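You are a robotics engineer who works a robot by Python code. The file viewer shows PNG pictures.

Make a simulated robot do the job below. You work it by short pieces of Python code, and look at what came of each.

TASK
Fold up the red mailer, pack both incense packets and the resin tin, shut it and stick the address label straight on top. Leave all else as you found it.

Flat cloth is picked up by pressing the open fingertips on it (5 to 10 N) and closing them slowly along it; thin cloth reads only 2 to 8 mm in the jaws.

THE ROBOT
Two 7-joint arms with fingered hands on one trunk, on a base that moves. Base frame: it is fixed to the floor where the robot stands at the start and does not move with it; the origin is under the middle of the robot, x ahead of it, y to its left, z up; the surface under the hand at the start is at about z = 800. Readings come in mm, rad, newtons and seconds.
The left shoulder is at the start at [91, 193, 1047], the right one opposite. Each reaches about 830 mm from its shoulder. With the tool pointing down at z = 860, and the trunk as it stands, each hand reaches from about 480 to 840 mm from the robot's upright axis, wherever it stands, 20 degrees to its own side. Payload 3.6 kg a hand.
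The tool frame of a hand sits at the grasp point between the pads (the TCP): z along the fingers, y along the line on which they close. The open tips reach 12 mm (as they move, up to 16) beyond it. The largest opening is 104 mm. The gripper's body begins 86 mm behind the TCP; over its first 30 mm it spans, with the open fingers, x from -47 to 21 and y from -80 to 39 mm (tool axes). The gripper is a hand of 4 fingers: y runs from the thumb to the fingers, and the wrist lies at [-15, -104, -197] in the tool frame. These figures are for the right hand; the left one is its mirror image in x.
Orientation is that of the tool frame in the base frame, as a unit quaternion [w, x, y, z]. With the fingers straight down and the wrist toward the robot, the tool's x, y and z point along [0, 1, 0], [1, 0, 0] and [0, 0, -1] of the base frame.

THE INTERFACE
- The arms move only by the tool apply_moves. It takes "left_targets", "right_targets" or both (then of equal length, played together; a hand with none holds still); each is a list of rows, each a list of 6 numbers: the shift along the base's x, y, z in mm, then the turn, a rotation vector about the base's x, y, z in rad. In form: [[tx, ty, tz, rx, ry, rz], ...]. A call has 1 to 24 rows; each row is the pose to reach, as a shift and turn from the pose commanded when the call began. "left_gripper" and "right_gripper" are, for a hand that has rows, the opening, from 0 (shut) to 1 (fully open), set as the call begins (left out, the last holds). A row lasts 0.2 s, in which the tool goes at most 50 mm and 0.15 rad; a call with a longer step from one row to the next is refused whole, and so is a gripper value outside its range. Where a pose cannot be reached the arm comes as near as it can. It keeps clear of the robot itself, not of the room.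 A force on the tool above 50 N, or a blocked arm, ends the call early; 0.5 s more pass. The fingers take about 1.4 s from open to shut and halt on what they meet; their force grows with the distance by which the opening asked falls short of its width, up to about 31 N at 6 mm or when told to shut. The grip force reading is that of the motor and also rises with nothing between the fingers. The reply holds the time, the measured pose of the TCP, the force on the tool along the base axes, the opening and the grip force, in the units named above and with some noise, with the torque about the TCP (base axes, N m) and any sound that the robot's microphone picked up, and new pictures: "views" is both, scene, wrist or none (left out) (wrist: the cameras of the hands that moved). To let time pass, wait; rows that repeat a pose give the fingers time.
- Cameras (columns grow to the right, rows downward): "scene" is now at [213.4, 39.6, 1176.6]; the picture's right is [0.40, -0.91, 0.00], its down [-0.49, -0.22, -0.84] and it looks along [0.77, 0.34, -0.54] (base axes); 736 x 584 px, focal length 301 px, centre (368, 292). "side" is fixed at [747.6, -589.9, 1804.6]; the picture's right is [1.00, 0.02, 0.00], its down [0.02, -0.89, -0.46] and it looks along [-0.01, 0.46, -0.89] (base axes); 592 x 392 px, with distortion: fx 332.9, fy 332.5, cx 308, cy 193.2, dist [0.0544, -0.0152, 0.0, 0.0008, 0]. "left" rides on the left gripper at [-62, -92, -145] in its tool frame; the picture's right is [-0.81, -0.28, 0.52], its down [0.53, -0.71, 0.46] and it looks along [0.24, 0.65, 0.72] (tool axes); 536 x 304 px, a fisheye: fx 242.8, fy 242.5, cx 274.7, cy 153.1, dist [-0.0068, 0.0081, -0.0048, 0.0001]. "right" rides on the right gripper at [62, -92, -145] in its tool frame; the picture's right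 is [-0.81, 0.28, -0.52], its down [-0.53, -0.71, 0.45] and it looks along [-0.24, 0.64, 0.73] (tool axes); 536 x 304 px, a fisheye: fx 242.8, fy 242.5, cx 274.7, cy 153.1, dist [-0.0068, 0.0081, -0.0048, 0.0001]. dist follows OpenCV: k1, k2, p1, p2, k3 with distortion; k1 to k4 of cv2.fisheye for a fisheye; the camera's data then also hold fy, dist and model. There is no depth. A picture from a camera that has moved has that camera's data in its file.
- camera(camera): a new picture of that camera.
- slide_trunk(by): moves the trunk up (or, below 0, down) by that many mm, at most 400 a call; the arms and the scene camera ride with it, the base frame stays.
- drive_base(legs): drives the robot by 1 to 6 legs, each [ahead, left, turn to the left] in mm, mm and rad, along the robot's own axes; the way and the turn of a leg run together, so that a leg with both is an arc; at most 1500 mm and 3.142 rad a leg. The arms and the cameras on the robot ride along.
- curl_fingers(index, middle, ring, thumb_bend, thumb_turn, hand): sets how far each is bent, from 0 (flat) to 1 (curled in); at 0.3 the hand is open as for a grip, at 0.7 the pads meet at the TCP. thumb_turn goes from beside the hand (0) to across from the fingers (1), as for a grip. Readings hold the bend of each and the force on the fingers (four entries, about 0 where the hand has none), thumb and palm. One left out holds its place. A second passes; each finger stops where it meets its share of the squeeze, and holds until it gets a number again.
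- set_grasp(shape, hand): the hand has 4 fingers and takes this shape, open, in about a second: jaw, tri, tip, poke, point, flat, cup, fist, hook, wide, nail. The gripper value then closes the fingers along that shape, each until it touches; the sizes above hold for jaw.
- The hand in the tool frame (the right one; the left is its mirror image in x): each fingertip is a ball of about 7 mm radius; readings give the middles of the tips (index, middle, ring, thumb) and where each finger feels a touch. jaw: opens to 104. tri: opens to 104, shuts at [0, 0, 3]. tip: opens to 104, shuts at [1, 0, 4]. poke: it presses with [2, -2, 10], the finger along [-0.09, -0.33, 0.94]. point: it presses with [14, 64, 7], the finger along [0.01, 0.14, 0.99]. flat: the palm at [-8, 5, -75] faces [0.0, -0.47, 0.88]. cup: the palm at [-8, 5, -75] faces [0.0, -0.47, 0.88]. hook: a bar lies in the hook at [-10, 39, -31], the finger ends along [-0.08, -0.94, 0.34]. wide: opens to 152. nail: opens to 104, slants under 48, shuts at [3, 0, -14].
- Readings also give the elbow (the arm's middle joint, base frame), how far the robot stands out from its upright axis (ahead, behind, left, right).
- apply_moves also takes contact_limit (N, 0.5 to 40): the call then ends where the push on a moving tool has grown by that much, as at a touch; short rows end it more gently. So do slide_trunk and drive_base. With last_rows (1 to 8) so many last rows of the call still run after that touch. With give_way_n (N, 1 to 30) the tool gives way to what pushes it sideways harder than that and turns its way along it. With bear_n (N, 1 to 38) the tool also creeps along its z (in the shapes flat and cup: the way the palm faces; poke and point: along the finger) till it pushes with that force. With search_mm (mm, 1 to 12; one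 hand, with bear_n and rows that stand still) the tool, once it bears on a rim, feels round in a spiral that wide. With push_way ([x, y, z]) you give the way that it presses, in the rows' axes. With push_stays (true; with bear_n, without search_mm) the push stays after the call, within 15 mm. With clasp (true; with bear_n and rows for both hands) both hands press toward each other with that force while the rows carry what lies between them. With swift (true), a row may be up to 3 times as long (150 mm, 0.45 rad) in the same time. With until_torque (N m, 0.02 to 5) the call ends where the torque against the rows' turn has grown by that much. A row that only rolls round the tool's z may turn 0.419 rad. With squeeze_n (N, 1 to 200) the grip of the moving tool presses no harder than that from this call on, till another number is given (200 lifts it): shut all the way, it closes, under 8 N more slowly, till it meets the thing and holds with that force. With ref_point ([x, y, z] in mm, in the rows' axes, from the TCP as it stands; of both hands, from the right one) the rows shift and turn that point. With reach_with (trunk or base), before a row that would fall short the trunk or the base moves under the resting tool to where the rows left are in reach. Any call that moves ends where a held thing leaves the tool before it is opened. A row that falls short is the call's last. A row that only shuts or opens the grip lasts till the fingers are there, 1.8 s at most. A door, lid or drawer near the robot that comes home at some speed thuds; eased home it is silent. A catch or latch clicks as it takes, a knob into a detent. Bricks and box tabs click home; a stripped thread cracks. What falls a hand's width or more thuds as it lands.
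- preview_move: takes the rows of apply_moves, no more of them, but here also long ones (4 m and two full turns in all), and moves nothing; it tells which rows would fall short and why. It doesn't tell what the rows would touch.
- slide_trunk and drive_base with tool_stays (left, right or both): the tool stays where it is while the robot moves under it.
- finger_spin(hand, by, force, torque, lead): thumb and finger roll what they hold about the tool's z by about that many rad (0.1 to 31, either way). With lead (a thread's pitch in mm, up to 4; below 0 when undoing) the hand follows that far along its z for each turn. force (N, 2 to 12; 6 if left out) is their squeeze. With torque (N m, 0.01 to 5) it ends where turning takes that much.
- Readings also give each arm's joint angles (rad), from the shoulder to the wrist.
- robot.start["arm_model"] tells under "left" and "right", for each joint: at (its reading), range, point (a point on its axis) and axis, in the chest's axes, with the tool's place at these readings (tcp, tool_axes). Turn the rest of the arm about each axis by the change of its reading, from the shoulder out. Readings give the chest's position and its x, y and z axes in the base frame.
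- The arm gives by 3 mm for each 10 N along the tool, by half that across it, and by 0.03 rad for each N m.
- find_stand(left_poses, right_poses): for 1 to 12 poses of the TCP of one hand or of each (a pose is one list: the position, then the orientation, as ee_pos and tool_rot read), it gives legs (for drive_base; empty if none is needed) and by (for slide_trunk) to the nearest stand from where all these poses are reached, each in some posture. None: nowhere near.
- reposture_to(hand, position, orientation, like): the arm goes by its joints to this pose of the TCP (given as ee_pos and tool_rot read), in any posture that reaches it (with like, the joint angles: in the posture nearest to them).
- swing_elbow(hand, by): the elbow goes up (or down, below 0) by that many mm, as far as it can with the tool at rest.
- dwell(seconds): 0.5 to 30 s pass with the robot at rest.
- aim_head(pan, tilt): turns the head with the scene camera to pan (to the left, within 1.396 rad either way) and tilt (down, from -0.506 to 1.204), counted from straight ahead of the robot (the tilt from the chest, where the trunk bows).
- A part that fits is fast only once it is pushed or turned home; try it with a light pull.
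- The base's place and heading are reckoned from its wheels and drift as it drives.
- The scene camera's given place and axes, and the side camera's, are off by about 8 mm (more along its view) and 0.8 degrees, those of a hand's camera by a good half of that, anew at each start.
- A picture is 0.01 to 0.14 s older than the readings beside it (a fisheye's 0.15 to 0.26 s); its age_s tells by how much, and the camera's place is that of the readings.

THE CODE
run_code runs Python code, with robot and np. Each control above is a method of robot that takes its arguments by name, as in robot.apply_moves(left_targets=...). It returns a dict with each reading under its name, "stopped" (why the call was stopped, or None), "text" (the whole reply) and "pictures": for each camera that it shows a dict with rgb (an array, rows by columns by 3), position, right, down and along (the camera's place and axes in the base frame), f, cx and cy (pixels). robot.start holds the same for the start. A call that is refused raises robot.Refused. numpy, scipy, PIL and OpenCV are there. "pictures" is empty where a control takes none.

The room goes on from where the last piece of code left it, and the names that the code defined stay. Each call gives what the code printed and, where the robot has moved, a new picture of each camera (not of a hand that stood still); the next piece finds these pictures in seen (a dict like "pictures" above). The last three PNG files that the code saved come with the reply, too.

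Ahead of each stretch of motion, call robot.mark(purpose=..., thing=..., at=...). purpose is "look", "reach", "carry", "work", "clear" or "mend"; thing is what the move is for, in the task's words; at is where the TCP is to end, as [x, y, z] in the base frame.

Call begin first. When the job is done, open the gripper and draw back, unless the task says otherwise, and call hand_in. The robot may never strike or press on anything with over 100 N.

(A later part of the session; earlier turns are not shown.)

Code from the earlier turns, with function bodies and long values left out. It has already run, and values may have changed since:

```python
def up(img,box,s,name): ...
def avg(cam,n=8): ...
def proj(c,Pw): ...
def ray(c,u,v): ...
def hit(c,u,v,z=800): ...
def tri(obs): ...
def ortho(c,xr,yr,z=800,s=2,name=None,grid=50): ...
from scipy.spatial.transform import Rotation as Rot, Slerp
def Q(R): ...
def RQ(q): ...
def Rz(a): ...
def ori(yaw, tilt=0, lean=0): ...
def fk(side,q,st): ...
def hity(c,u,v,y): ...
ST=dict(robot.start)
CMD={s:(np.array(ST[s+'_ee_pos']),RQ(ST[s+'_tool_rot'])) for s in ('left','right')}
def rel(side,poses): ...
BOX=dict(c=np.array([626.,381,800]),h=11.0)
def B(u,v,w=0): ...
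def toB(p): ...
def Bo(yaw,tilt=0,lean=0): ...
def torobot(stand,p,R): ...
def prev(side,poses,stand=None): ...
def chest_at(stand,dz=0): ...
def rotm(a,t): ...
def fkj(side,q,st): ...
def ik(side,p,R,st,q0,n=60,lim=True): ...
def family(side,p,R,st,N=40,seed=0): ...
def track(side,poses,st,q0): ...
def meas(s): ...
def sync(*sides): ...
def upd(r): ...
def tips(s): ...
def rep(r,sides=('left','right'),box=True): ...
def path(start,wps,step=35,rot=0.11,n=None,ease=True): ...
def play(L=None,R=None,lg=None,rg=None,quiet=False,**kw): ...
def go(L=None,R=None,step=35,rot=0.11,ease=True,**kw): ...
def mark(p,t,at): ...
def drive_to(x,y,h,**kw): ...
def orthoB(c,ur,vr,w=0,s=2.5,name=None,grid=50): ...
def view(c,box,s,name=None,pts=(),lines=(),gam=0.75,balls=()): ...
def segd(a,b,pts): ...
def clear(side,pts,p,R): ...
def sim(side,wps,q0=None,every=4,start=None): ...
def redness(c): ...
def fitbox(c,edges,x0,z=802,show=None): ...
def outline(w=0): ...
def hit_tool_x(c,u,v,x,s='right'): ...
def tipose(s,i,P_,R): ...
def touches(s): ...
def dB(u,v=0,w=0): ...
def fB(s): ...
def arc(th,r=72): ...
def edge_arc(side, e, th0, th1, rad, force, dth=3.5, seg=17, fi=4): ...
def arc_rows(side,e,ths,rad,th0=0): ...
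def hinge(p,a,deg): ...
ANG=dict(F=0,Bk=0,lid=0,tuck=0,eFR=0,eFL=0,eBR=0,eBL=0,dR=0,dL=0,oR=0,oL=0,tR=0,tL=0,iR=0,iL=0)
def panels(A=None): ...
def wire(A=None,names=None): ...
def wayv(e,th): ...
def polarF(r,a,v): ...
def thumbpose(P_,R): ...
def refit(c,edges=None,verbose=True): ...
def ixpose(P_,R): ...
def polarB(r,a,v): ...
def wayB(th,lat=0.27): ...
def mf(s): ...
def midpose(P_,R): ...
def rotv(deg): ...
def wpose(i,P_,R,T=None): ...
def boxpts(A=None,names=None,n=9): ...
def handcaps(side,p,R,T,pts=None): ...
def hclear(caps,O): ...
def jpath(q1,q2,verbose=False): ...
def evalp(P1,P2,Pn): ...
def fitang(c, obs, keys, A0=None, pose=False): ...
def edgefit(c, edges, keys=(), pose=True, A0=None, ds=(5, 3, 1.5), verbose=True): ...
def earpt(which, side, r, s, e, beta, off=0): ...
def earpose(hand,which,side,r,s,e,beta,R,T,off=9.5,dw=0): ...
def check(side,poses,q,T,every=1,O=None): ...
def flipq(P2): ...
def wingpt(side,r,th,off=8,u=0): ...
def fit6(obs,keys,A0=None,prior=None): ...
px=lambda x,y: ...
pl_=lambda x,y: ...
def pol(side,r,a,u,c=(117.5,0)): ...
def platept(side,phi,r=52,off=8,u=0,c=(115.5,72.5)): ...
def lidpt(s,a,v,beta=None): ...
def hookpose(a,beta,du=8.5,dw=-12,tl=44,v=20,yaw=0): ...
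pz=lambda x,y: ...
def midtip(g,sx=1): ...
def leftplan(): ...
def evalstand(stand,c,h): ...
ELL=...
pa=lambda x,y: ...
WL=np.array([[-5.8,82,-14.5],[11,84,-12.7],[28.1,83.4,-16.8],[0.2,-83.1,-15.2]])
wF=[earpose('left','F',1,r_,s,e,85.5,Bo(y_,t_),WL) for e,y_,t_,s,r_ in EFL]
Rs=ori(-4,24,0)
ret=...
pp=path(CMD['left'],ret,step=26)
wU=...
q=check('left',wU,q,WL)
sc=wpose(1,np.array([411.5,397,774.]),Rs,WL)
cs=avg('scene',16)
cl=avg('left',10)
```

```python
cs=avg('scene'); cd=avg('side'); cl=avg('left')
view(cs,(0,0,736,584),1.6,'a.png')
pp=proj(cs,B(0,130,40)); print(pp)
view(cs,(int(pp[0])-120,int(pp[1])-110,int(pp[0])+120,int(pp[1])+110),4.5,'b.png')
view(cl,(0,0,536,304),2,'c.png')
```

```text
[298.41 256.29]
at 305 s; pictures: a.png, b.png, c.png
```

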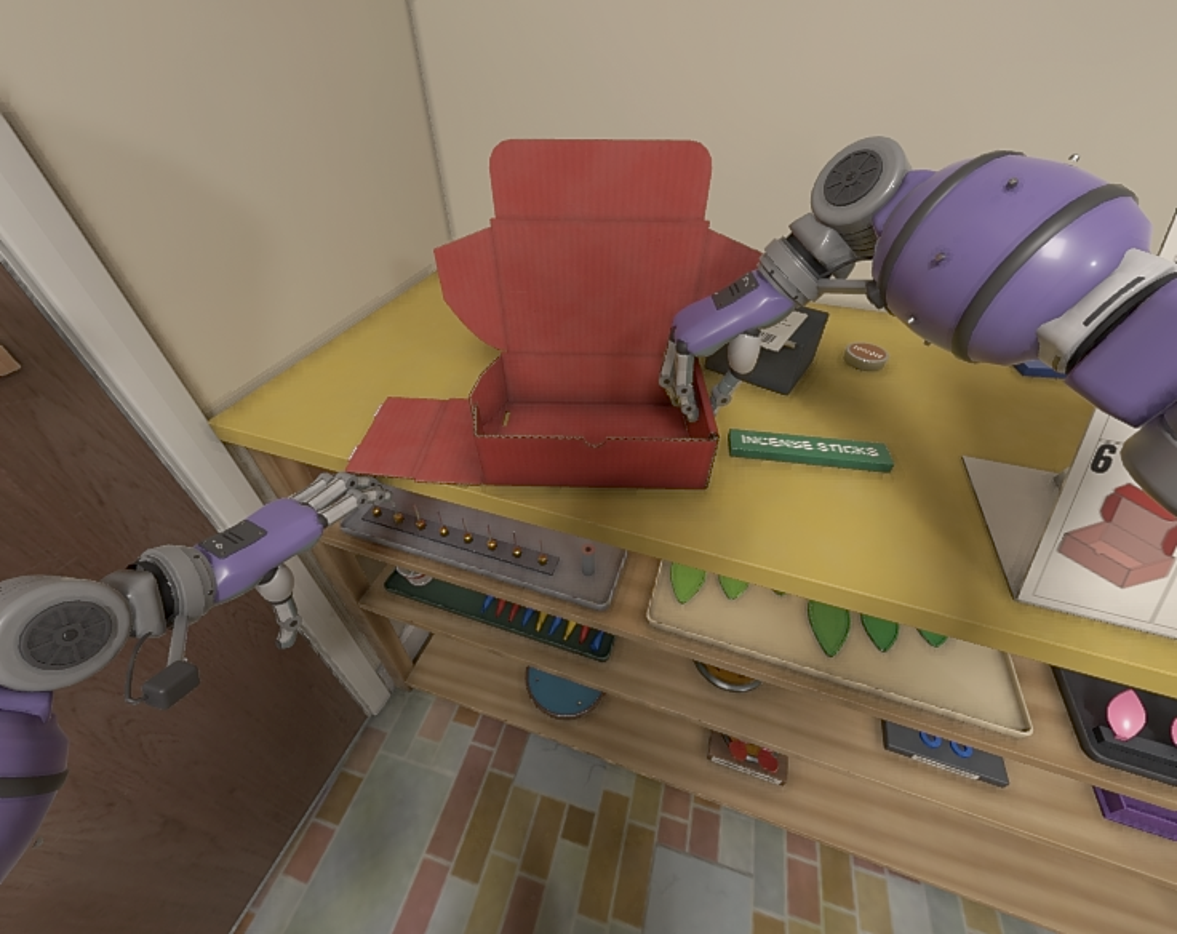

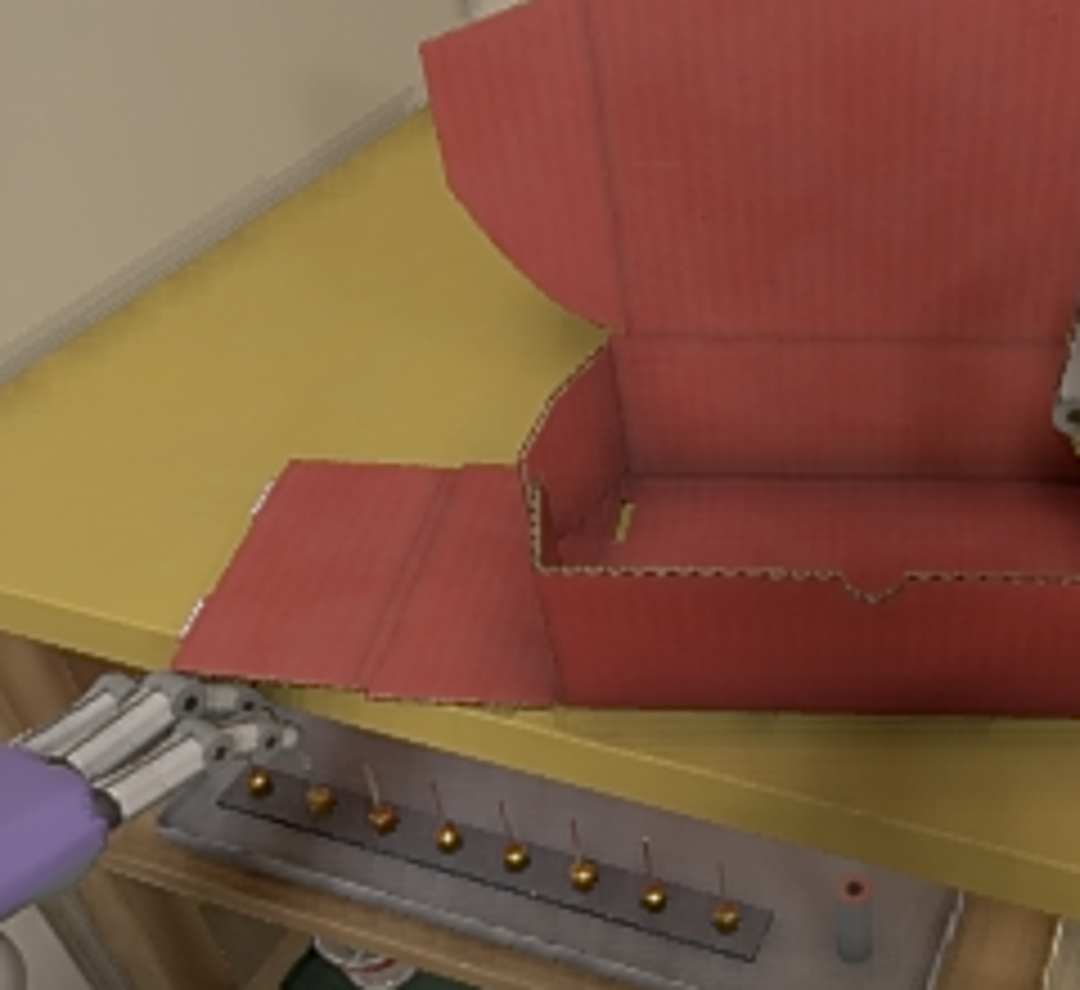

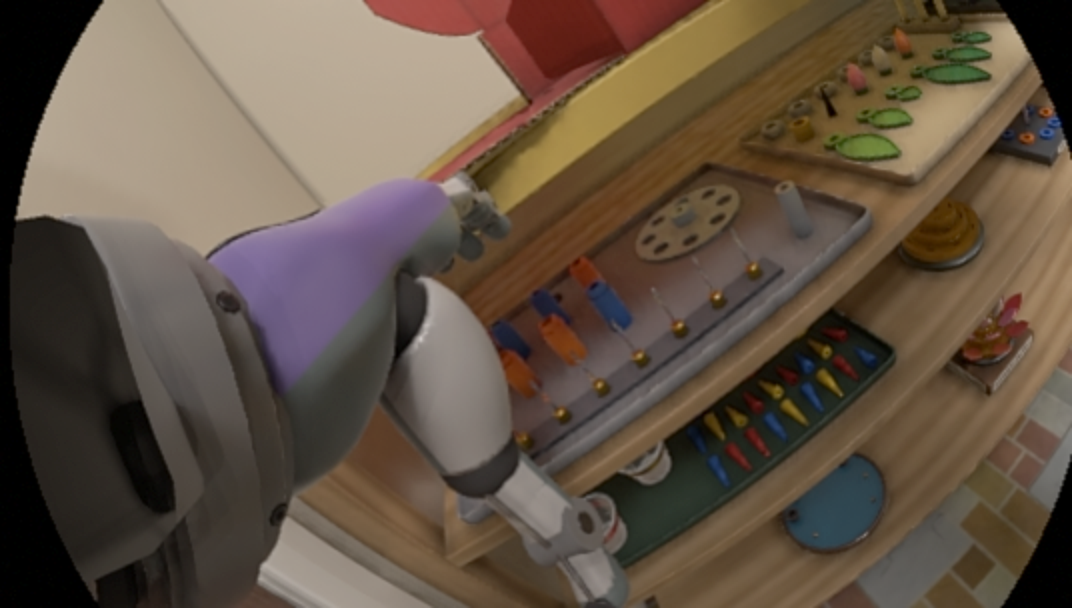

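```python
print([ (toB(p).round(0)) for p,R in wU])
pp=path(CMD['left'],wU[:3],step=18,rot=0.08)
for p,R in pp: print([(p+R@t).round(0).tolist() for t in WL[:3]])
mark('work','red mailer: left side wall up',wU[-1][0])
r=play(L=pp)
cs=avg('scene',4)
pp_=proj(cs,B(0,130,40))
view(cs,(int(pp_[0])-120,int(pp_[1])-110,int(pp_[0])+120,int(pp_[1])+110),4.5,'b.png')
```

```text
[array([-130.,  259.,  -48.]), array([-124.,  261.,  -26.]), array([-112.,  259.,    8.]), array([-100.,  254.,   48.]), array([-73., 246.,  85.])]
[[408.0, 380.0, 786.0], [412.0, 397.0, 785.0], [411.0, 414.0, 788.0]]
[[410.0, 380.0, 799.0], [414.0, 397.0, 799.0], [413.0, 414.0, 802.0]]
[[414.0, 383.0, 816.0], [418.0, 399.0, 815.0], [417.0, 417.0, 819.0]]
[[419.0, 382.0, 832.0], [423.0, 399.0, 831.0], [423.0, 416.0, 835.0]]
[[424.0, 380.0, 844.0], [429.0, 396.0, 843.0], [430.0, 413.0, 846.0]]
[[428.0, 378.0, 853.0], [433.0, 394.0, 852.0], [435.0, 411.0, 855.0]]
  >> left joints allow a turn about the tool's z of: [3.142, -2.618]
 left: t=306.8 p=[358.8 396.7 807.9] box=[-112.6  258.6    5.9] err=[-0.1 -0.3 -1.8] 0.003 F=[-0.4, 1.1, -0.4] gap=152.2 g=0.1 ff=[0.0, 1.3, 0.0, 0.1, 0.0, 0.0]
     q=[0.716, 0.824, 0.112, 2.014, 1.213, -1.063, -0.3] elbow=[-64.0, 393.7, 839.3]
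     left_touch [None, [10.5, 88.6, -47.0], None, None]
at 307 s; pictures: scene, left, side, b.png
```

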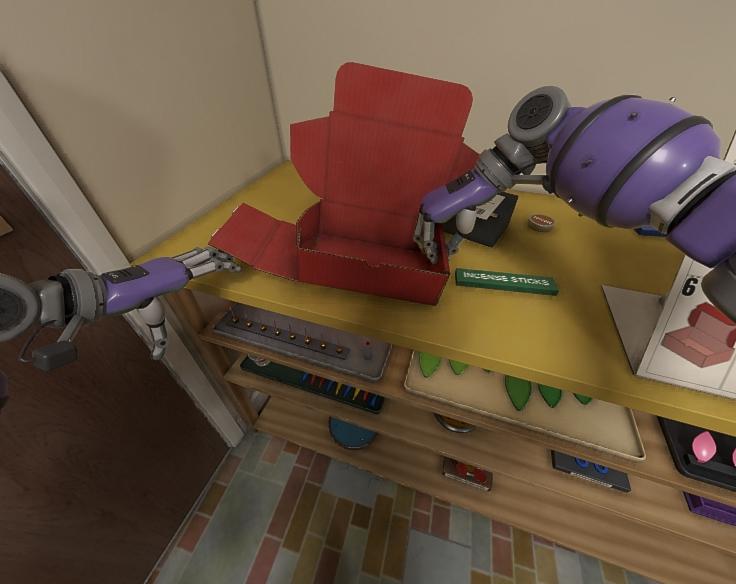

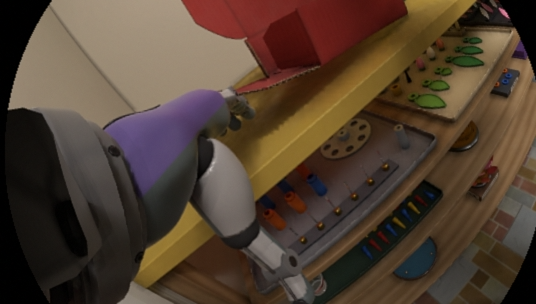

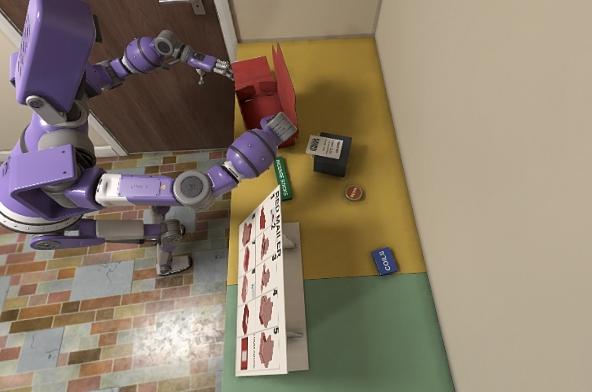

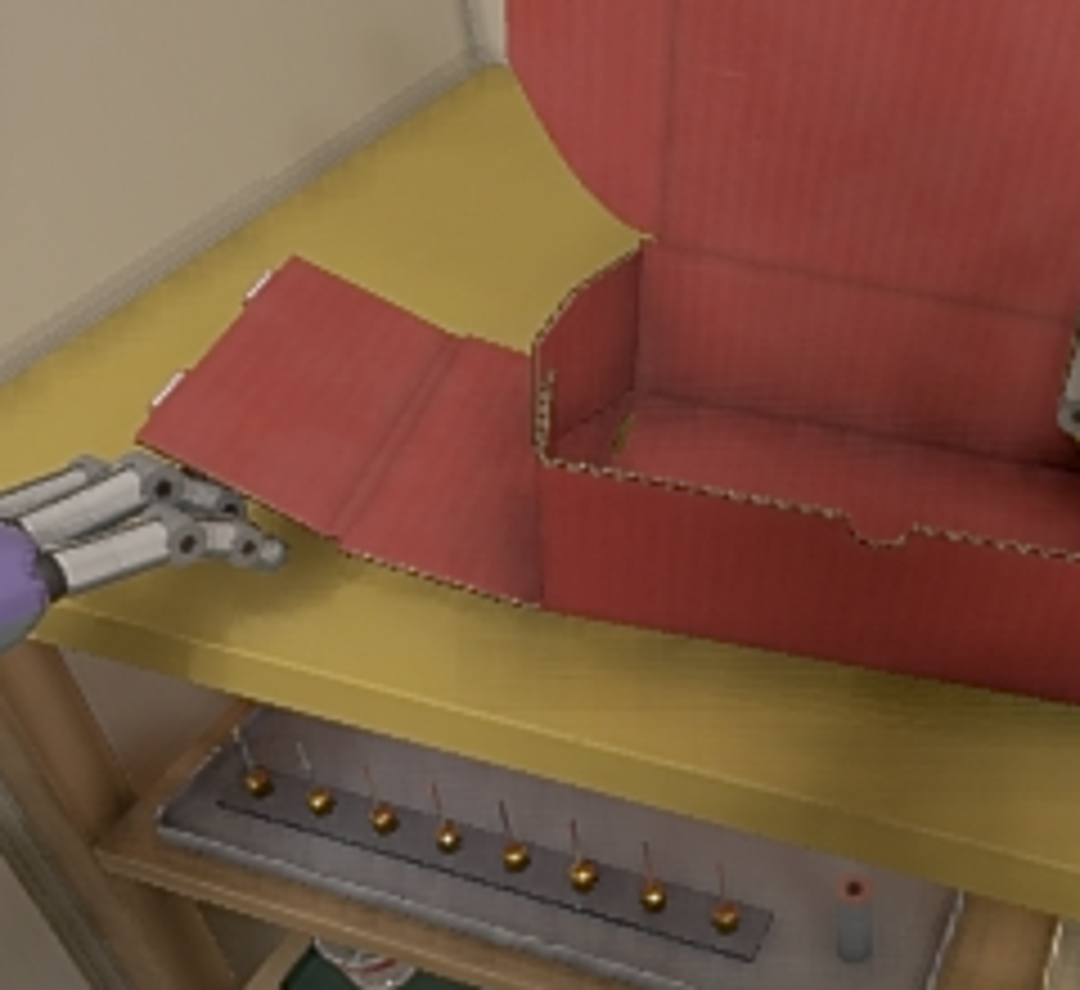

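```python
cs=avg('scene',8)
def wire_roll(roll,A,names,dh=0,du=0,dv=0):
    Rr=Rot.from_euler('x',roll,degrees=True).as_matrix(); pv=np.array([0,-118.5,-1])
    out=[]
    for n,P_ in panels(A).items():
        if n in names:
            q=(np.vstack([P_,P_[:1]])-pv)@Rr.T@Rz(dh).T+pv+[du,dv,0]
            out.append([B(*x) for x in q])
    return out
pp_=proj(cs,B(0,60,60))
bx=(int(pp_[0])-140,int(pp_[1])-130,int(pp_[0])+140,int(pp_[1])+90)
view(cs,bx,4.2,'b.png',lines=wire_roll(7.5,dict(oL=8,tL=6,iL=6,eBL=69,eFL=78),['F','Bk','lid','oL','iL','eBL','eFL','oR']))
print(ST['right_ee_pos'],ST['right_contact_force'],ST['right_finger_gap'],ST['right_fingertips'])
```

```text
[592.7, 87.3, 854.4] [0.7, -3.6, 16.3] 2.5 [[4.5, 5.7, 3.6], [-11.7, 4.8, 1.7], [-26.8, 4.5, -0.2], [-0.2, -12.9, 2.9]]
at 307 s; pictures: b.png
```

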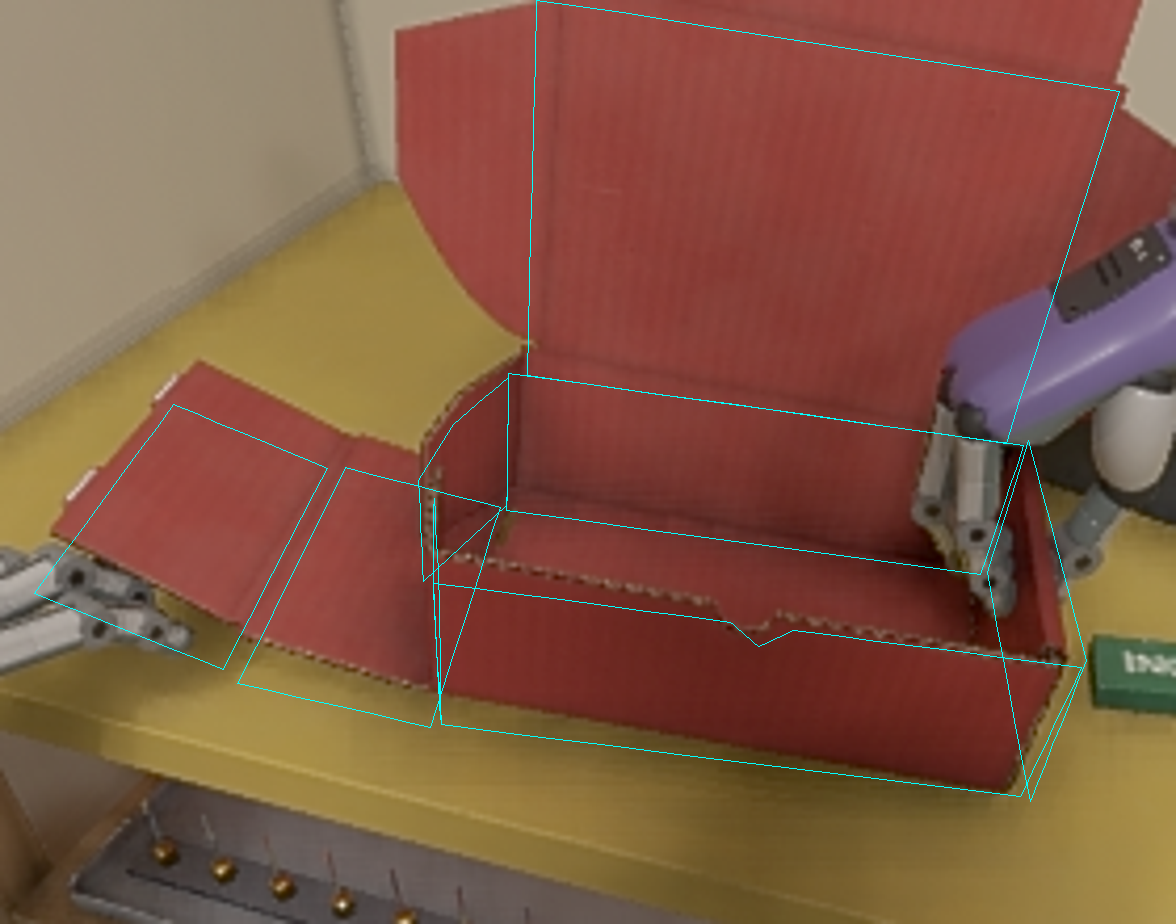

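```python
g=125; Rp=Bo(90,-10)
mt=midtip(g,1); print(mt)
pR=B(-2,-30,8+3)-Rp@mt
print(toB(pR))
# wall top in the tool frame
for v_ in(-118.5,-109.5): print((Rp.T@(B(0,v_,73)-pR)).round(0))
Tg=np.array([[6,70,-2],[-11,70,-1],[-28,70,-5],[0,-70,-3.]])
print('thumb',toB(pR+Rp@Tg[3]).round(0))
q=check('right',path(CMD['right'],[(pR,Rp)]),ST['right_joint angles'],Tg,O=boxpts(names=['lid','dR','F','Bk']))
```

```text
[-11.    70.    -1.25]
[-13.   -99.15  21.92]
[-13. -28. -47.]
[-13. -19. -49.]
thumb [ -13. -168.   37.]
0 True [  -9. -106.   37.] tips [[-16.0, -36.0, 33.0], [18.0, -35.0, 37.0], [-8.0, -175.0, 46.0]] el [ 432. -189. 1027.] {'card': 70} blk 98 stk 21 O 15
1 True [-13. -99.  22.] tips [[-19.0, -30.0, 12.0], [15.0, -29.0, 15.0], [-13.0, -168.0, 37.0]] el [ 432. -179. 1027.] {'card': 83} blk 107 stk 11 O 19
at 307 s; pictures: none, as the robot has not moved
```

```python
mark('mend','red mailer: set it flat again',wU[0][0]+[0,0,-10])
r=play(L=path(CMD['left'],[wU[1],(wU[0][0]+[0,0,-12],wU[0][1])],step=20,rot=0.08),quiet=True)
rep(r)
mark('mend','red mailer: hold its floor down',pR)
p0,R0_=CMD['right']; up=np.array([0,0,11.])
rows=[(p0+up*0.5,R0_),(p0+up,R0_)]+path((p0+up,R0_),[(pR+up+[0,0,4],Rp)],n=8)
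r=play(R=rows,rg=g/152)
print(CMD['right'][0],ST['right_fingertips'])
```

```text
>> left joints allow a turn about the tool's z of: [3.316, -2.793]
 left: t=308.3 p=[341.6 393.3 746.3] box=[-129.9  261.6  -55.7] err=[-0.2  2.3  4.1] 0.034 F=[-1.6, 1.0, 9.7] gap=152.2 g=0.1 ff=[0.1, 8.1, 1.8, 0.0, 0.0, 0.0]
     q=[0.468, 0.674, 0.185, 2.056, 1.059, -0.852, -0.353] elbow=[-101.0, 341.8, 806.5]
     left_touch [None, [10.4, 95.5, -12.0], [31.3, 91.9, -13.8], None]
 right: t=308.3 p=[592.4  90.9 853.8] box=[  -5.5 -111.    51.8] err=[-0.9  1.4 -0.7] 0.005 F=[1.2, 2.7, 16.5] gap=2.5 g=28.4 ff=[20.5, 8.1, 3.1, 0.0, 28.3, 0.0]
     q=[2.091, 0.469, -1.33, 0.942, 1.981, -1.389, -1.166] elbow=[433.2, -195.4, 1026.2]
     right_still pressing with 18
     right_touch [[6.0, 2.8, 3.7], [-10.9, 2.1, 2.8], [-27.3, -0.5, -1.3], [-0.4, -8.1, 1.3]]
  >> right joints allow a turn about the tool's z of: [3.316, -0.349]
 right: t=310.9 p=[579.1  96.9 828.9] box=[ -15.7 -100.6   26.9] err=[ -2.   -2.4 -10. ] 0.013 F=[1.1, 0.3, -0.3] gap=125.2 g=0.1 ff=[0.1, 0.0, 0.1, 0.0, 0.0, 0.0]
     q=[2.11, 0.419, -1.421, 1.011, 1.845, -1.375, -0.997] elbow=[433.0, -179.7, 1027.8]
[581.09  99.26 838.92] [[6.1, 68.1, -4.1], [-11.6, 70.2, -2.7], [-28.3, 70.4, -5.2], [0.4, -69.5, -4.1]]
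at 311 s; pictures: scene, right, left, side
```

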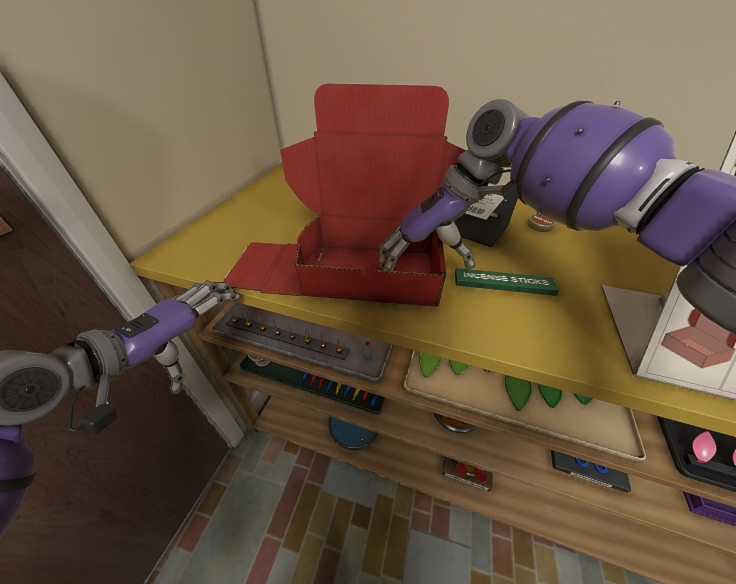

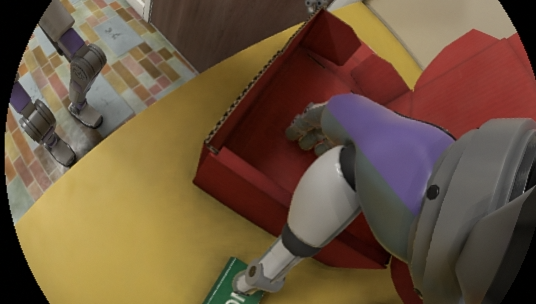

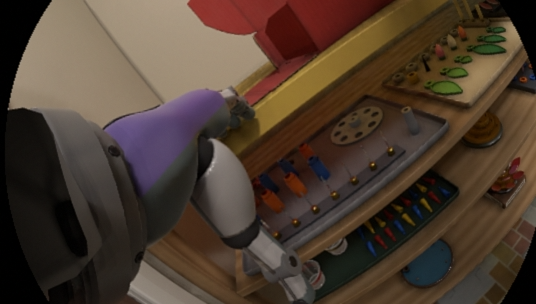

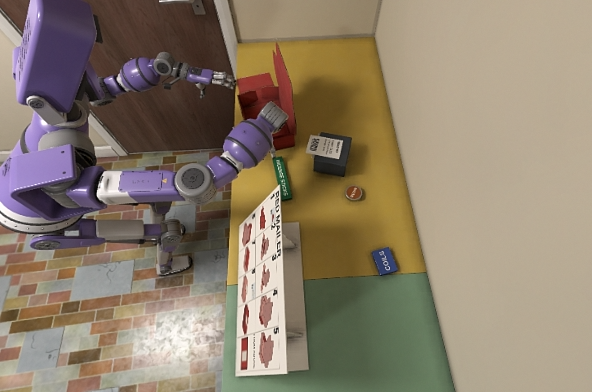

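```python
sync('right')
r=play(R=[CMD['right']]*5,bear_n=22,push_way=[0,0,-1],push_stays=True)
print(ST['right_fingertips'])
cs=avg('scene',8)
pp_=proj(cs,B(0,60,60))
bx=(int(pp_[0])-140,int(pp_[1])-130,int(pp_[0])+140,int(pp_[1])+90)
view(cs,bx,4.2,'b.png',lines=wire(dict(oL=1,tL=1,iL=1,eBL=69,eFL=78),['F','Bk','lid','oL','iL','eBL','eFL','oR']))
print(ELL)
```

```text
>> right joints allow a turn about the tool's z of: [3.316, -0.349]
 right: t=312.2 p=[580.7  98.4 816.2] box=[-13.7 -99.8  14.2] err=[0. 0. 0.] 0.000 F=[2.4, -3.2, 18.0] gap=126.7 g=0.0 ff=[0.0, 18.1, 0.1, 0.0, 0.0, 0.0]
     q=[2.073, 0.435, -1.401, 1.021, 1.843, -1.337, -1.021] elbow=[433.1, -183.8, 1015.8]
     right_mean force [0.24, -1.32, 9.23]
     right_still pressing with 22
     right_touch [None, [-8.4, 71.9, 4.3], None, None]
[[6.1, 68.1, -4.1], [-11.2, 68.9, -4.4], [-28.3, 70.4, -5.2], [0.1, -70.7, -3.4]]
[('base', 0, 1, 0.05, 0.9), ('iL', 2, 3, 0.1, 0.9), ('iL', 1, 2), ('iL', 0, 1), ('eBL', 3, 4), ('dL', 3, 4), ('dL', 2, 3), ('dL', 5, 6), ('tuck', 0, 1), ('tuck', 3, 4, 0.3, 0.9)]
at 312 s; pictures: scene, right, left, side, b.png
```

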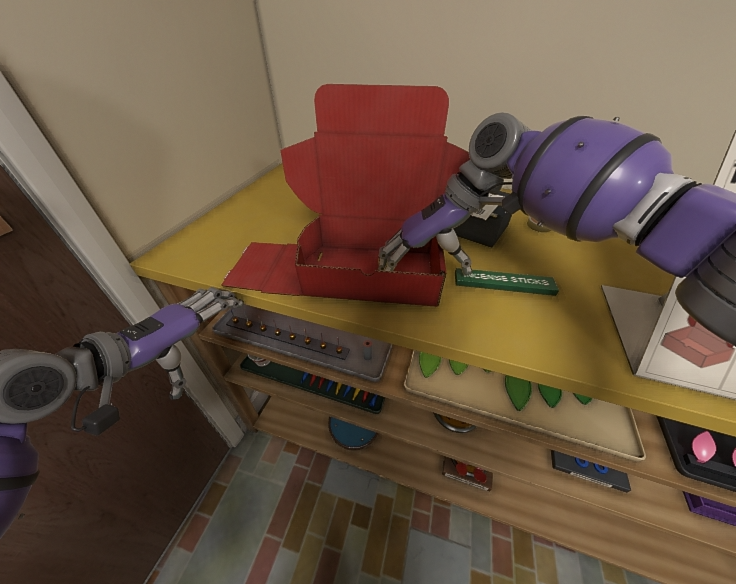

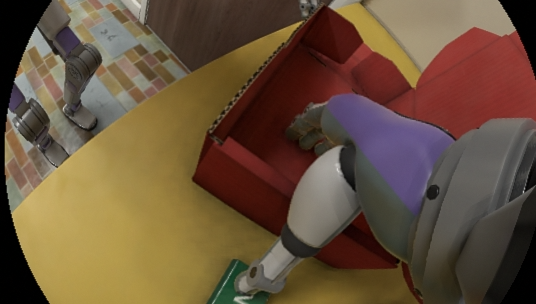

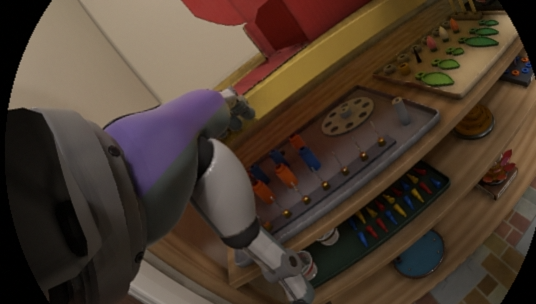

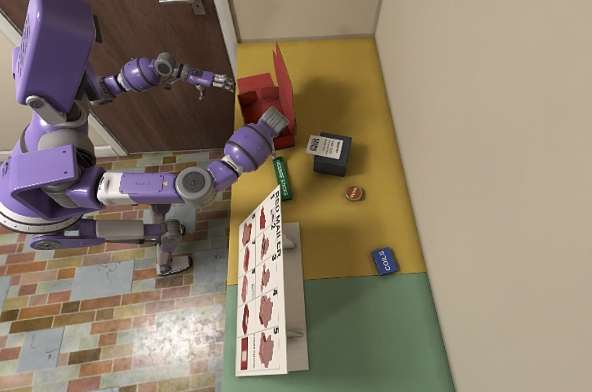

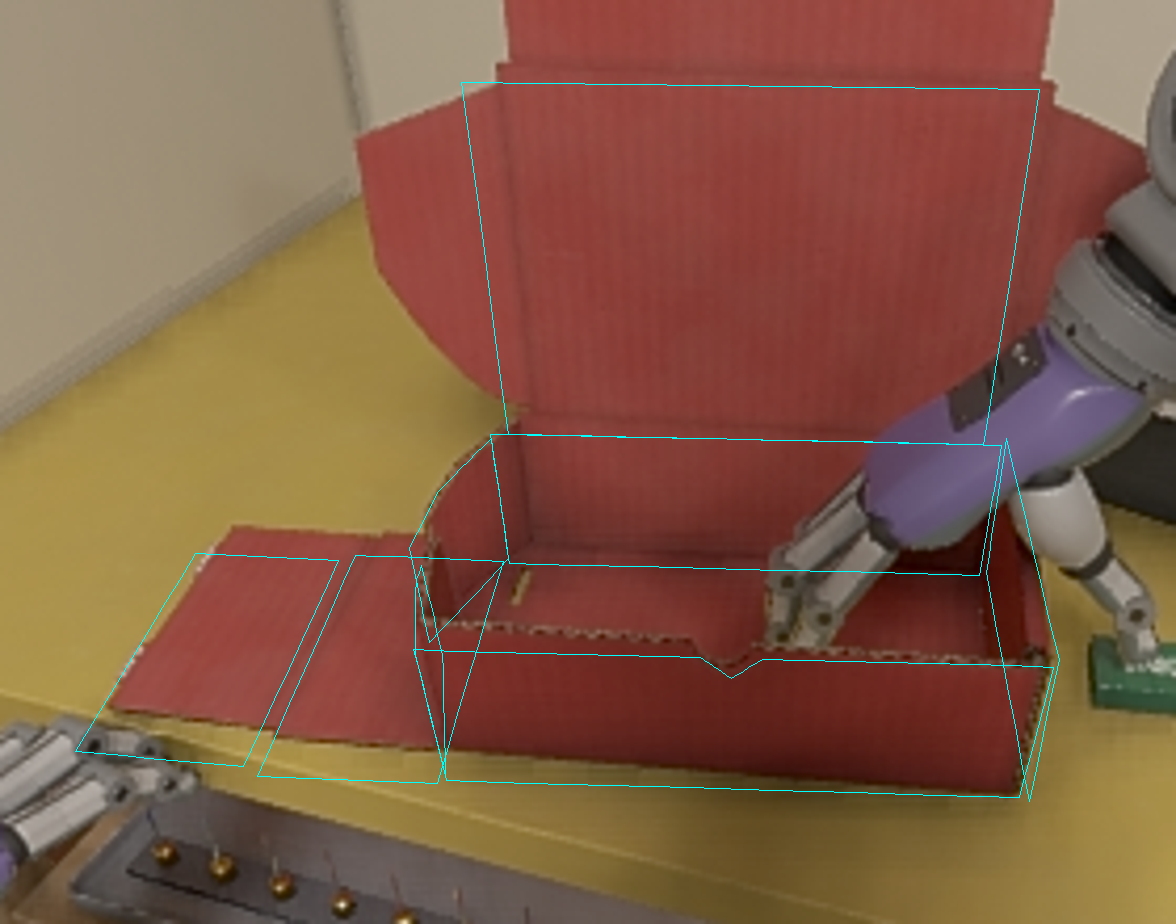

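```python
old=(BOX['c'].copy(),BOX['h'])
BOX['h']=17.0; BOX['c']=old[0]+dB(10,0,0)
ANG.update(eBL=69,eFL=78,oL=1,tL=1,iL=1)
E2=[('base',0,1,0.05,0.9),('iL',2,3,0.1,0.9),('iL',1,2),('iL',0,1),('dL',3,4),('dL',2,3),('dL',5,6),('tuck',0,1),('tuck',3,4,0.3,0.9),('tuck',6,7),('oR',0,1)]
edgefit(cs,E2,keys=('Bk','oL'))
view(cs,bx,4.2,'b.png',lines=wire(None,['F','Bk','lid','oL','iL','eBL','eFL','oR']))
Pn=panels()
print('wing corner',B(*Pn['iL'][1]).round(1),B(*Pn['iL'][0]).round(1))
rep(upd(robot.camera(camera='left')))
print([(meas('left')[0]+meas('left')[1]@np.array(t)).round(0) for t in ST['left_fingertips']])
pp_=proj(cs,B(*Pn['iL'][1]))
view(cs,(int(pp_[0])-60,int(pp_[1])-40,int(pp_[0])+80,int(pp_[1])+40),8,'c.png',lines=[[[467.5-0.096*y,y,800] for y in (250,520)]],balls=[meas('left')[0]+meas('left')[1]@np.array(t) for t in ST['left_fingertips']])
```

```text
box [566.04 198.57 802.  ] 16.62 {'Bk': 88.1, 'oL': -0.7} [0.77 0.72 0.69 0.57 0.71 0.7  0.56 0.65 0.72 0.71 0.62]
wing corner [422.9 433.4 802.8] [440.7 366.7 801.2]
  >> taken
 left: t=312.2 p=[340.8 390.3 741.3] box=[-161.   248.1  -60.7] err=[-1.  -0.7 -0.9] 0.003 F=[-0.3, 0.2, -0.3] gap=152.2 g=0.1 ff=[0.0, 0.0, 0.0, 0.1, 0.1, 0.1]
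     q=[0.48, 0.681, 0.169, 2.046, 1.051, -0.876, -0.339] elbow=[-102.1, 345.7, 807.2]
 right: t=312.2 p=[580.7  98.4 816.2] box=[ -14.6 -100.2   14.2] err=[0. 0. 0.] 0.000 F=[2.4, -3.2, 18.0] gap=126.7 g=0.0 ff=[0.0, 18.1, 0.1, 0.0, 0.0, 0.0]
     q=[2.073, 0.435, -1.401, 1.021, 1.843, -1.337, -1.021] elbow=[433.1, -183.8, 1015.8]
[array([409., 379., 788.]), array([411., 396., 787.]), array([412., 413., 790.]), array([258., 395., 721.])]
at 312 s; pictures: b.png, c.png
```

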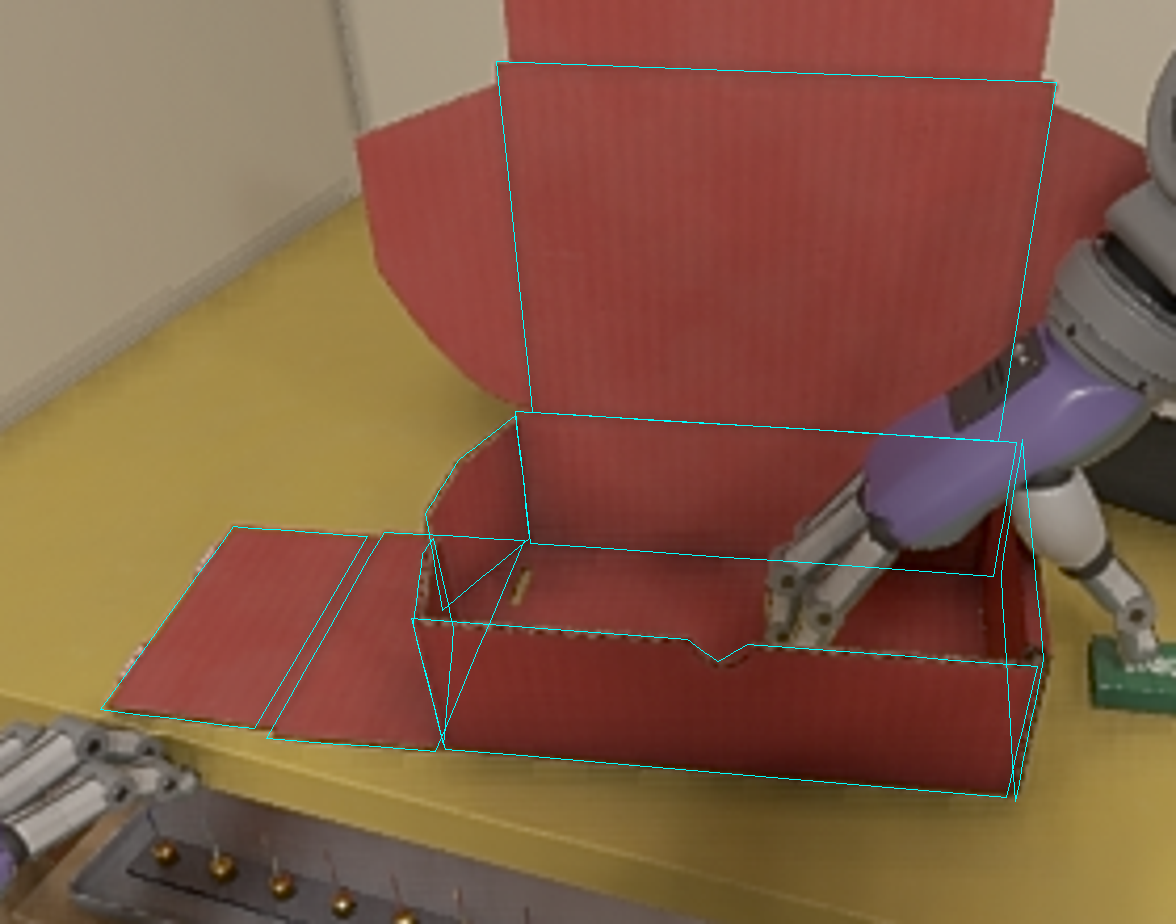

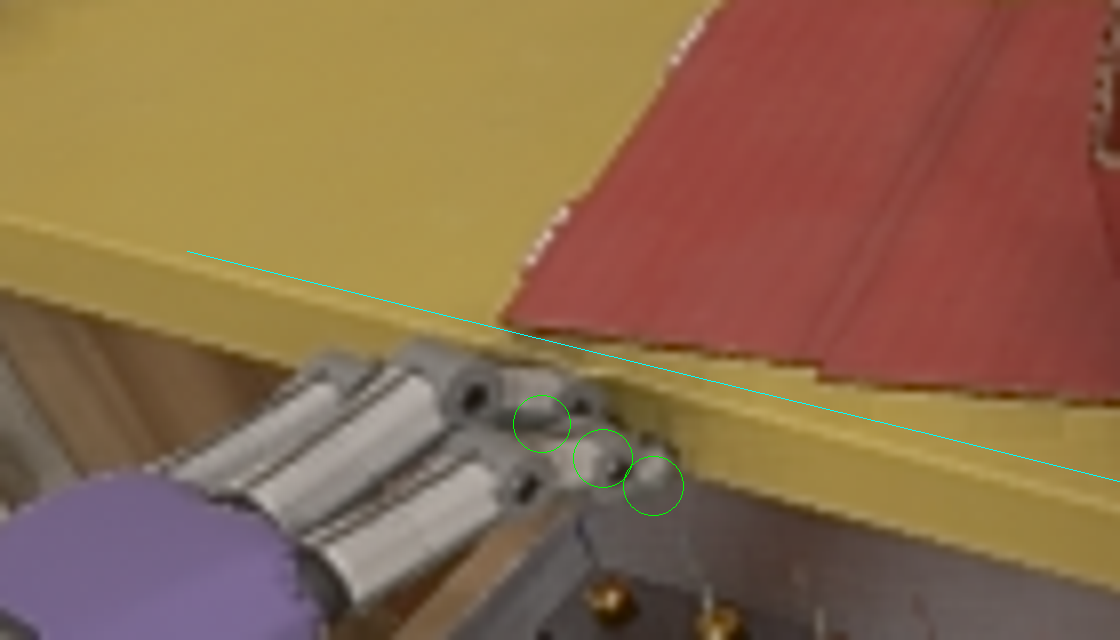

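```python
sync('left')
wE=[wpose(1,[404,397,826],Rs,WL),wpose(1,B(-42,222,66),Bo(-42,15),WL),wpose(1,B(-3,168,52),Bo(-78,7),WL),wpose(1,B(-1,97,47),Bo(-87,5),WL)]
wE2=[wpose(1,B(-2,160,50),Bo(-78,7),WL),wpose(1,B(-25,222,46),Bo(-40,14),WL),wpose(1,B(-38,238,13),Bo(-20,30),WL)]
O=boxpts(names=['lid','dL','F','Bk','oL','iL'])
pp1=path(CMD['left'],wE); pp2=path(wE[-1],wE2)
q=check('left',pp1+pp2,ST['left_joint angles'],WL,O=O)
for p,R in pp1+pp2:
    t=p+R@WL[3]; print(t.round(0),round(t[0]-(461.5-0.096*t[1])),end=' | ')
```

```text
0 True [-167.  250.  -38.] tips [[-105.0, 220.0, 9.0], [-92.0, 252.0, 11.0], [-244.0, 279.0, -58.0]] el [-107.  350.  813.] {'handle': 158, 'wall': 133} blk 418 stk 379 O 15
1 True [-169.  252.  -20.] tips [[-107.0, 221.0, 27.0], [-94.0, 253.0, 29.0], [-246.0, 281.0, -39.0]] el [-106.  358.  820.] {'handle': 147, 'wall': 129} blk 417 stk 381 O 27
2 True [-163.  254.   -4.] tips [[-102.0, 219.0, 40.0], [-87.0, 249.0, 43.0], [-238.0, 290.0, -21.0]] el [-94. 379. 836.] {'handle': 123, 'wall': 111} blk 411 stk 378 O 35
3 True [-149.  259.   12.] tips [[-90.0, 218.0, 53.0], [-72.0, 247.0, 56.0], [-221.0, 301.0, -3.0]] el [-71. 401. 854.] {'handle': 96, 'wall': 92} blk 403 stk 375 O 43
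4 True [-129.  265.   25.] tips [[-72.0, 217.0, 64.0], [-52.0, 244.0, 67.0], [-197.0, 313.0, 14.0]] el [-40. 418. 872.] {'handle': 70, 'wall': 73} blk 392 stk 372 O 53
5 True [-109.  266.   32.] tips [[-56.0, 212.0, 68.0], [-33.0, 237.0, 70.0], [-172.0, 322.0, 25.0]] el [ -4. 427. 885.] {'handle': 51, 'wall': 60} blk 379 stk 366 O 57
6 True [-94. 263.  32.] tips [[-48.0, 202.0, 65.0], [-22.0, 225.0, 68.0], [-151.0, 326.0, 27.0]] el [ 26. 427. 892.] {'handle': 40, 'wall': 54} blk 367 stk 355 O 55
7 True [-81. 259.  32.] tips [[-41.0, 193.0, 63.0], [-13.0, 212.0, 66.0], [-129.0, 328.0, 29.0]] el [ 57. 425. 901.] {'handle': 31, 'wall': 51} blk 355 stk 345 O 53
8 True [-67. 256.  31.] tips [[-35.0, 185.0, 60.0], [-5.0, 200.0, 63.0], [-108.0, 330.0, 30.0]] el [ 88. 421. 914.] {'handle': 25, 'wall': 50} blk 343 stk 336 O 50
9 True [-54. 253.  30.] tips [[-30.0, 178.0, 58.0], [2.0, 190.0, 61.0], [-87.0, 331.0, 32.0]] el [118. 414. 930.] {'handle': 31, 'wall': 47} blk 332 stk 328 O 48
10 True [-42. 249.  30.] tips [[-25.0, 172.0, 56.0], [8.0, 181.0, 58.0], [-67.0, 330.0, 33.0]] el [147. 405. 950.] {'handle': 33, 'wall': 45} blk 322 stk 321 O 45
11 True [-31. 246.  29.] tips [[-20.0, 167.0, 54.0], [14.0, 173.0, 56.0], [-48.0, 328.0, 34.0]] el [176. 391. 975.] {'handle': 36, 'wall': 45} blk 312 stk 316 O 43
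12 True [-23. 231.  29.] tips [[-17.0, 151.0, 52.0], [17.0, 155.0, 54.0], [-36.0, 314.0, 35.0]] el [194. 378. 989.] {'handle': 50, 'wall': 58} blk 295 stk 300 O 41
13 True [-19. 205.  28.] tips [[-17.0, 125.0, 50.0], [17.0, 127.0, 53.0], [-28.0, 289.0, 35.0]] el [205. 367. 989.] {'handle': 72, 'wall': 83} blk 270 stk 273 O 31
14 True [-16. 179.  27.] tips [[-18.0, 98.0, 49.0], [16.0, 99.0, 51.0], [-21.0, 263.0, 35.0]] el [215. 356. 989.] {'handle': 95, 'wall': 109} blk 246 stk 246 O 25
15 True [-20. 205.  27.] tips [[-17.0, 125.0, 50.0], [16.0, 127.0, 52.0], [-29.0, 289.0, 34.0]] el [202. 369. 985.] {'handle': 71, 'wall': 84} blk 270 stk 273 O 30
16 True [-25. 229.  27.] tips [[-17.0, 149.0, 51.0], [16.0, 154.0, 53.0], [-39.0, 312.0, 33.0]] el [189. 381. 981.] {'handle': 50, 'wall': 60} blk 294 stk 299 O 40
17 True [-33. 240.  27.] tips [[-20.0, 161.0, 52.0], [13.0, 168.0, 54.0], [-53.0, 322.0, 32.0]] el [166. 395. 962.] {'handle': 40, 'wall': 52} blk 308 stk 310 O 41
18 True [-44. 245.  27.] tips [[-24.0, 168.0, 53.0], [8.0, 178.0, 55.0], [-72.0, 325.0, 30.0]] el [138. 406. 941.] {'handle': 37, 'wall': 51} blk 319 stk 318 O 42
19 True [-57. 250.  25.] tips [[-29.0, 177.0, 53.0], [2.0, 190.0, 56.0], [-92.0, 327.0, 27.0]] el [109. 415. 923.] {'handle': 33, 'wall': 52} blk 332 stk 326 O 43
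20 True [-69. 256.  23.] tips [[-34.0, 186.0, 52.0], [-4.0, 203.0, 55.0], [-113.0, 328.0, 23.0]] el [ 78. 422. 908.] {'handle': 31, 'wall': 52} blk 344 stk 336 O 42
21 True [-80. 260.  20.] tips [[-37.0, 195.0, 51.0], [-10.0, 216.0, 54.0], [-132.0, 326.0, 18.0]] el [ 49. 426. 898.] {'handle': 38, 'wall': 54} blk 356 stk 345 O 41
22 True [-89. 263.  16.] tips [[-39.0, 205.0, 49.0], [-14.0, 228.0, 52.0], [-148.0, 323.0, 12.0]] el [ 23. 427. 890.] {'handle': 48, 'wall': 58} blk 365 stk 354 O 38
23 True [-93. 264.  12.] tips [[-38.0, 212.0, 47.0], [-16.0, 238.0, 50.0], [-158.0, 317.0, 5.0]] el [  2. 426. 884.] {'handle': 60, 'wall': 64} blk 371 stk 362 O 36
24 True [-96. 263.   4.] tips [[-39.0, 217.0, 44.0], [-20.0, 245.0, 47.0], [-165.0, 310.0, -8.0]] el [-21. 420. 873.] {'handle': 76, 'wall': 71} blk 376 stk 366 O 33
25 True [-99. 260.  -7.] tips [[-41.0, 220.0, 37.0], [-24.0, 249.0, 40.0], [-170.0, 302.0, -24.0]] el [-39. 412. 862.] {'handle': 96, 'wall': 81} blk 380 stk 369 O 27
26 True [-101.  257.  -18.] tips [[-43.0, 222.0, 29.0], [-28.0, 252.0, 32.0], [-174.0, 294.0, -40.0]] el [-53. 401. 850.] {'handle': 117, 'wall': 92} blk 383 stk 370 O 19
27 True [-103.  254.  -29.] tips [[-45.0, 222.0, 21.0], [-31.0, 254.0, 24.0], [-177.0, 286.0, -55.0]] el [-64. 389. 838.] {'handle': 138, 'wall': 104} blk 386 stk 371 O 12
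28 True [-104.  250.  -40.] tips [[-46.0, 223.0, 14.0], [-35.0, 255.0, 16.0], [-179.0, 278.0, -68.0]] el [-71. 375. 825.] {'handle': 158, 'wall': 117} blk 388 stk 372 O 4
[252. 397. 744.] -171 | [250. 398. 763.] -173 | [255. 408. 781.] -167 | [268. 424. 799.] -153 | [288. 443. 816.] -131 | [309. 458. 827.] -109 | [328. 467. 829.] -88 | [348. 476. 831.] -68 | [368. 484. 832.] -47 | [388. 491. 834.] -26 | [408. 496. 835.] -6 | [426. 499. 836.] 13 | [442. 490. 837.] 27 | [457. 468. 837.] 40 | [471. 445. 837.] 52 | [456. 467. 836.] 39 | [440. 487. 835.] 25 | [423. 492. 834.] 9 | [405. 489. 832.] -10 | [384. 486. 829.] -31 | [364. 480. 825.] -51 | [346. 473. 820.] -70 | [332. 465. 814.] -85 | [324. 457. 807.] -94 | [319. 449. 794.] -99 | [316. 439. 778.] -103 | [315. 430. 762.] -105 | [315. 422. 747.] -106 | [315. 414. 734.] -107 |
at 312 s; pictures: none, as the robot has not moved
```

```python
wE=[wpose(1,[404,394,826],Rs,WL),wpose(1,B(-45,205,64),Bo(-42,15),WL),wpose(1,B(-6,160,52),Bo(-70,8),WL),wpose(1,B(-2,95,47),Bo(-80,6),WL)]
wE2=[wpose(1,B(-4,155,50),Bo(-70,8),WL),wpose(1,B(-27,208,46),Bo(-38,14),WL),wpose(1,B(-38,238,13),Bo(-20,30),WL)]
pp1=path(CMD['left'],wE,rot=0.125); pp2=path(wE[-1],wE2,rot=0.125)
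T=track('left',pp1+pp2,ST,ST['left_joint angles'])
print(all(t[2] for t in T),min(clear('left',t[1],*p)['handle'] for t,p in zip(T,pp1+pp2)),len(pp1),len(pp2))
mark('mend','red mailer: left ears in',wE[-1][0])
r=play(L=pp1)
cs=avg('scene',3); view(cs,bx,4.2,'b.png')
```

```text
True 44 12 11
  >> left joints allow a turn about the tool's z of: [0.175, -2.443]
 left: t=315.1 p=[492.  359.6 828.5] box=[-24.9 175.5  26.5] err=[1.7 2.  0.9] 0.005 F=[0.1, 0.4, 0.6] gap=152.2 g=0.1 ff=[0.3, 0.1, 0.2, 0.1, 0.0, 0.1]
     q=[1.766, 0.436, -0.522, 0.862, 1.428, -1.681, -1.255] elbow=[186.8, 370.5, 953.2]
at 315 s; pictures: scene, left, side, b.png
```

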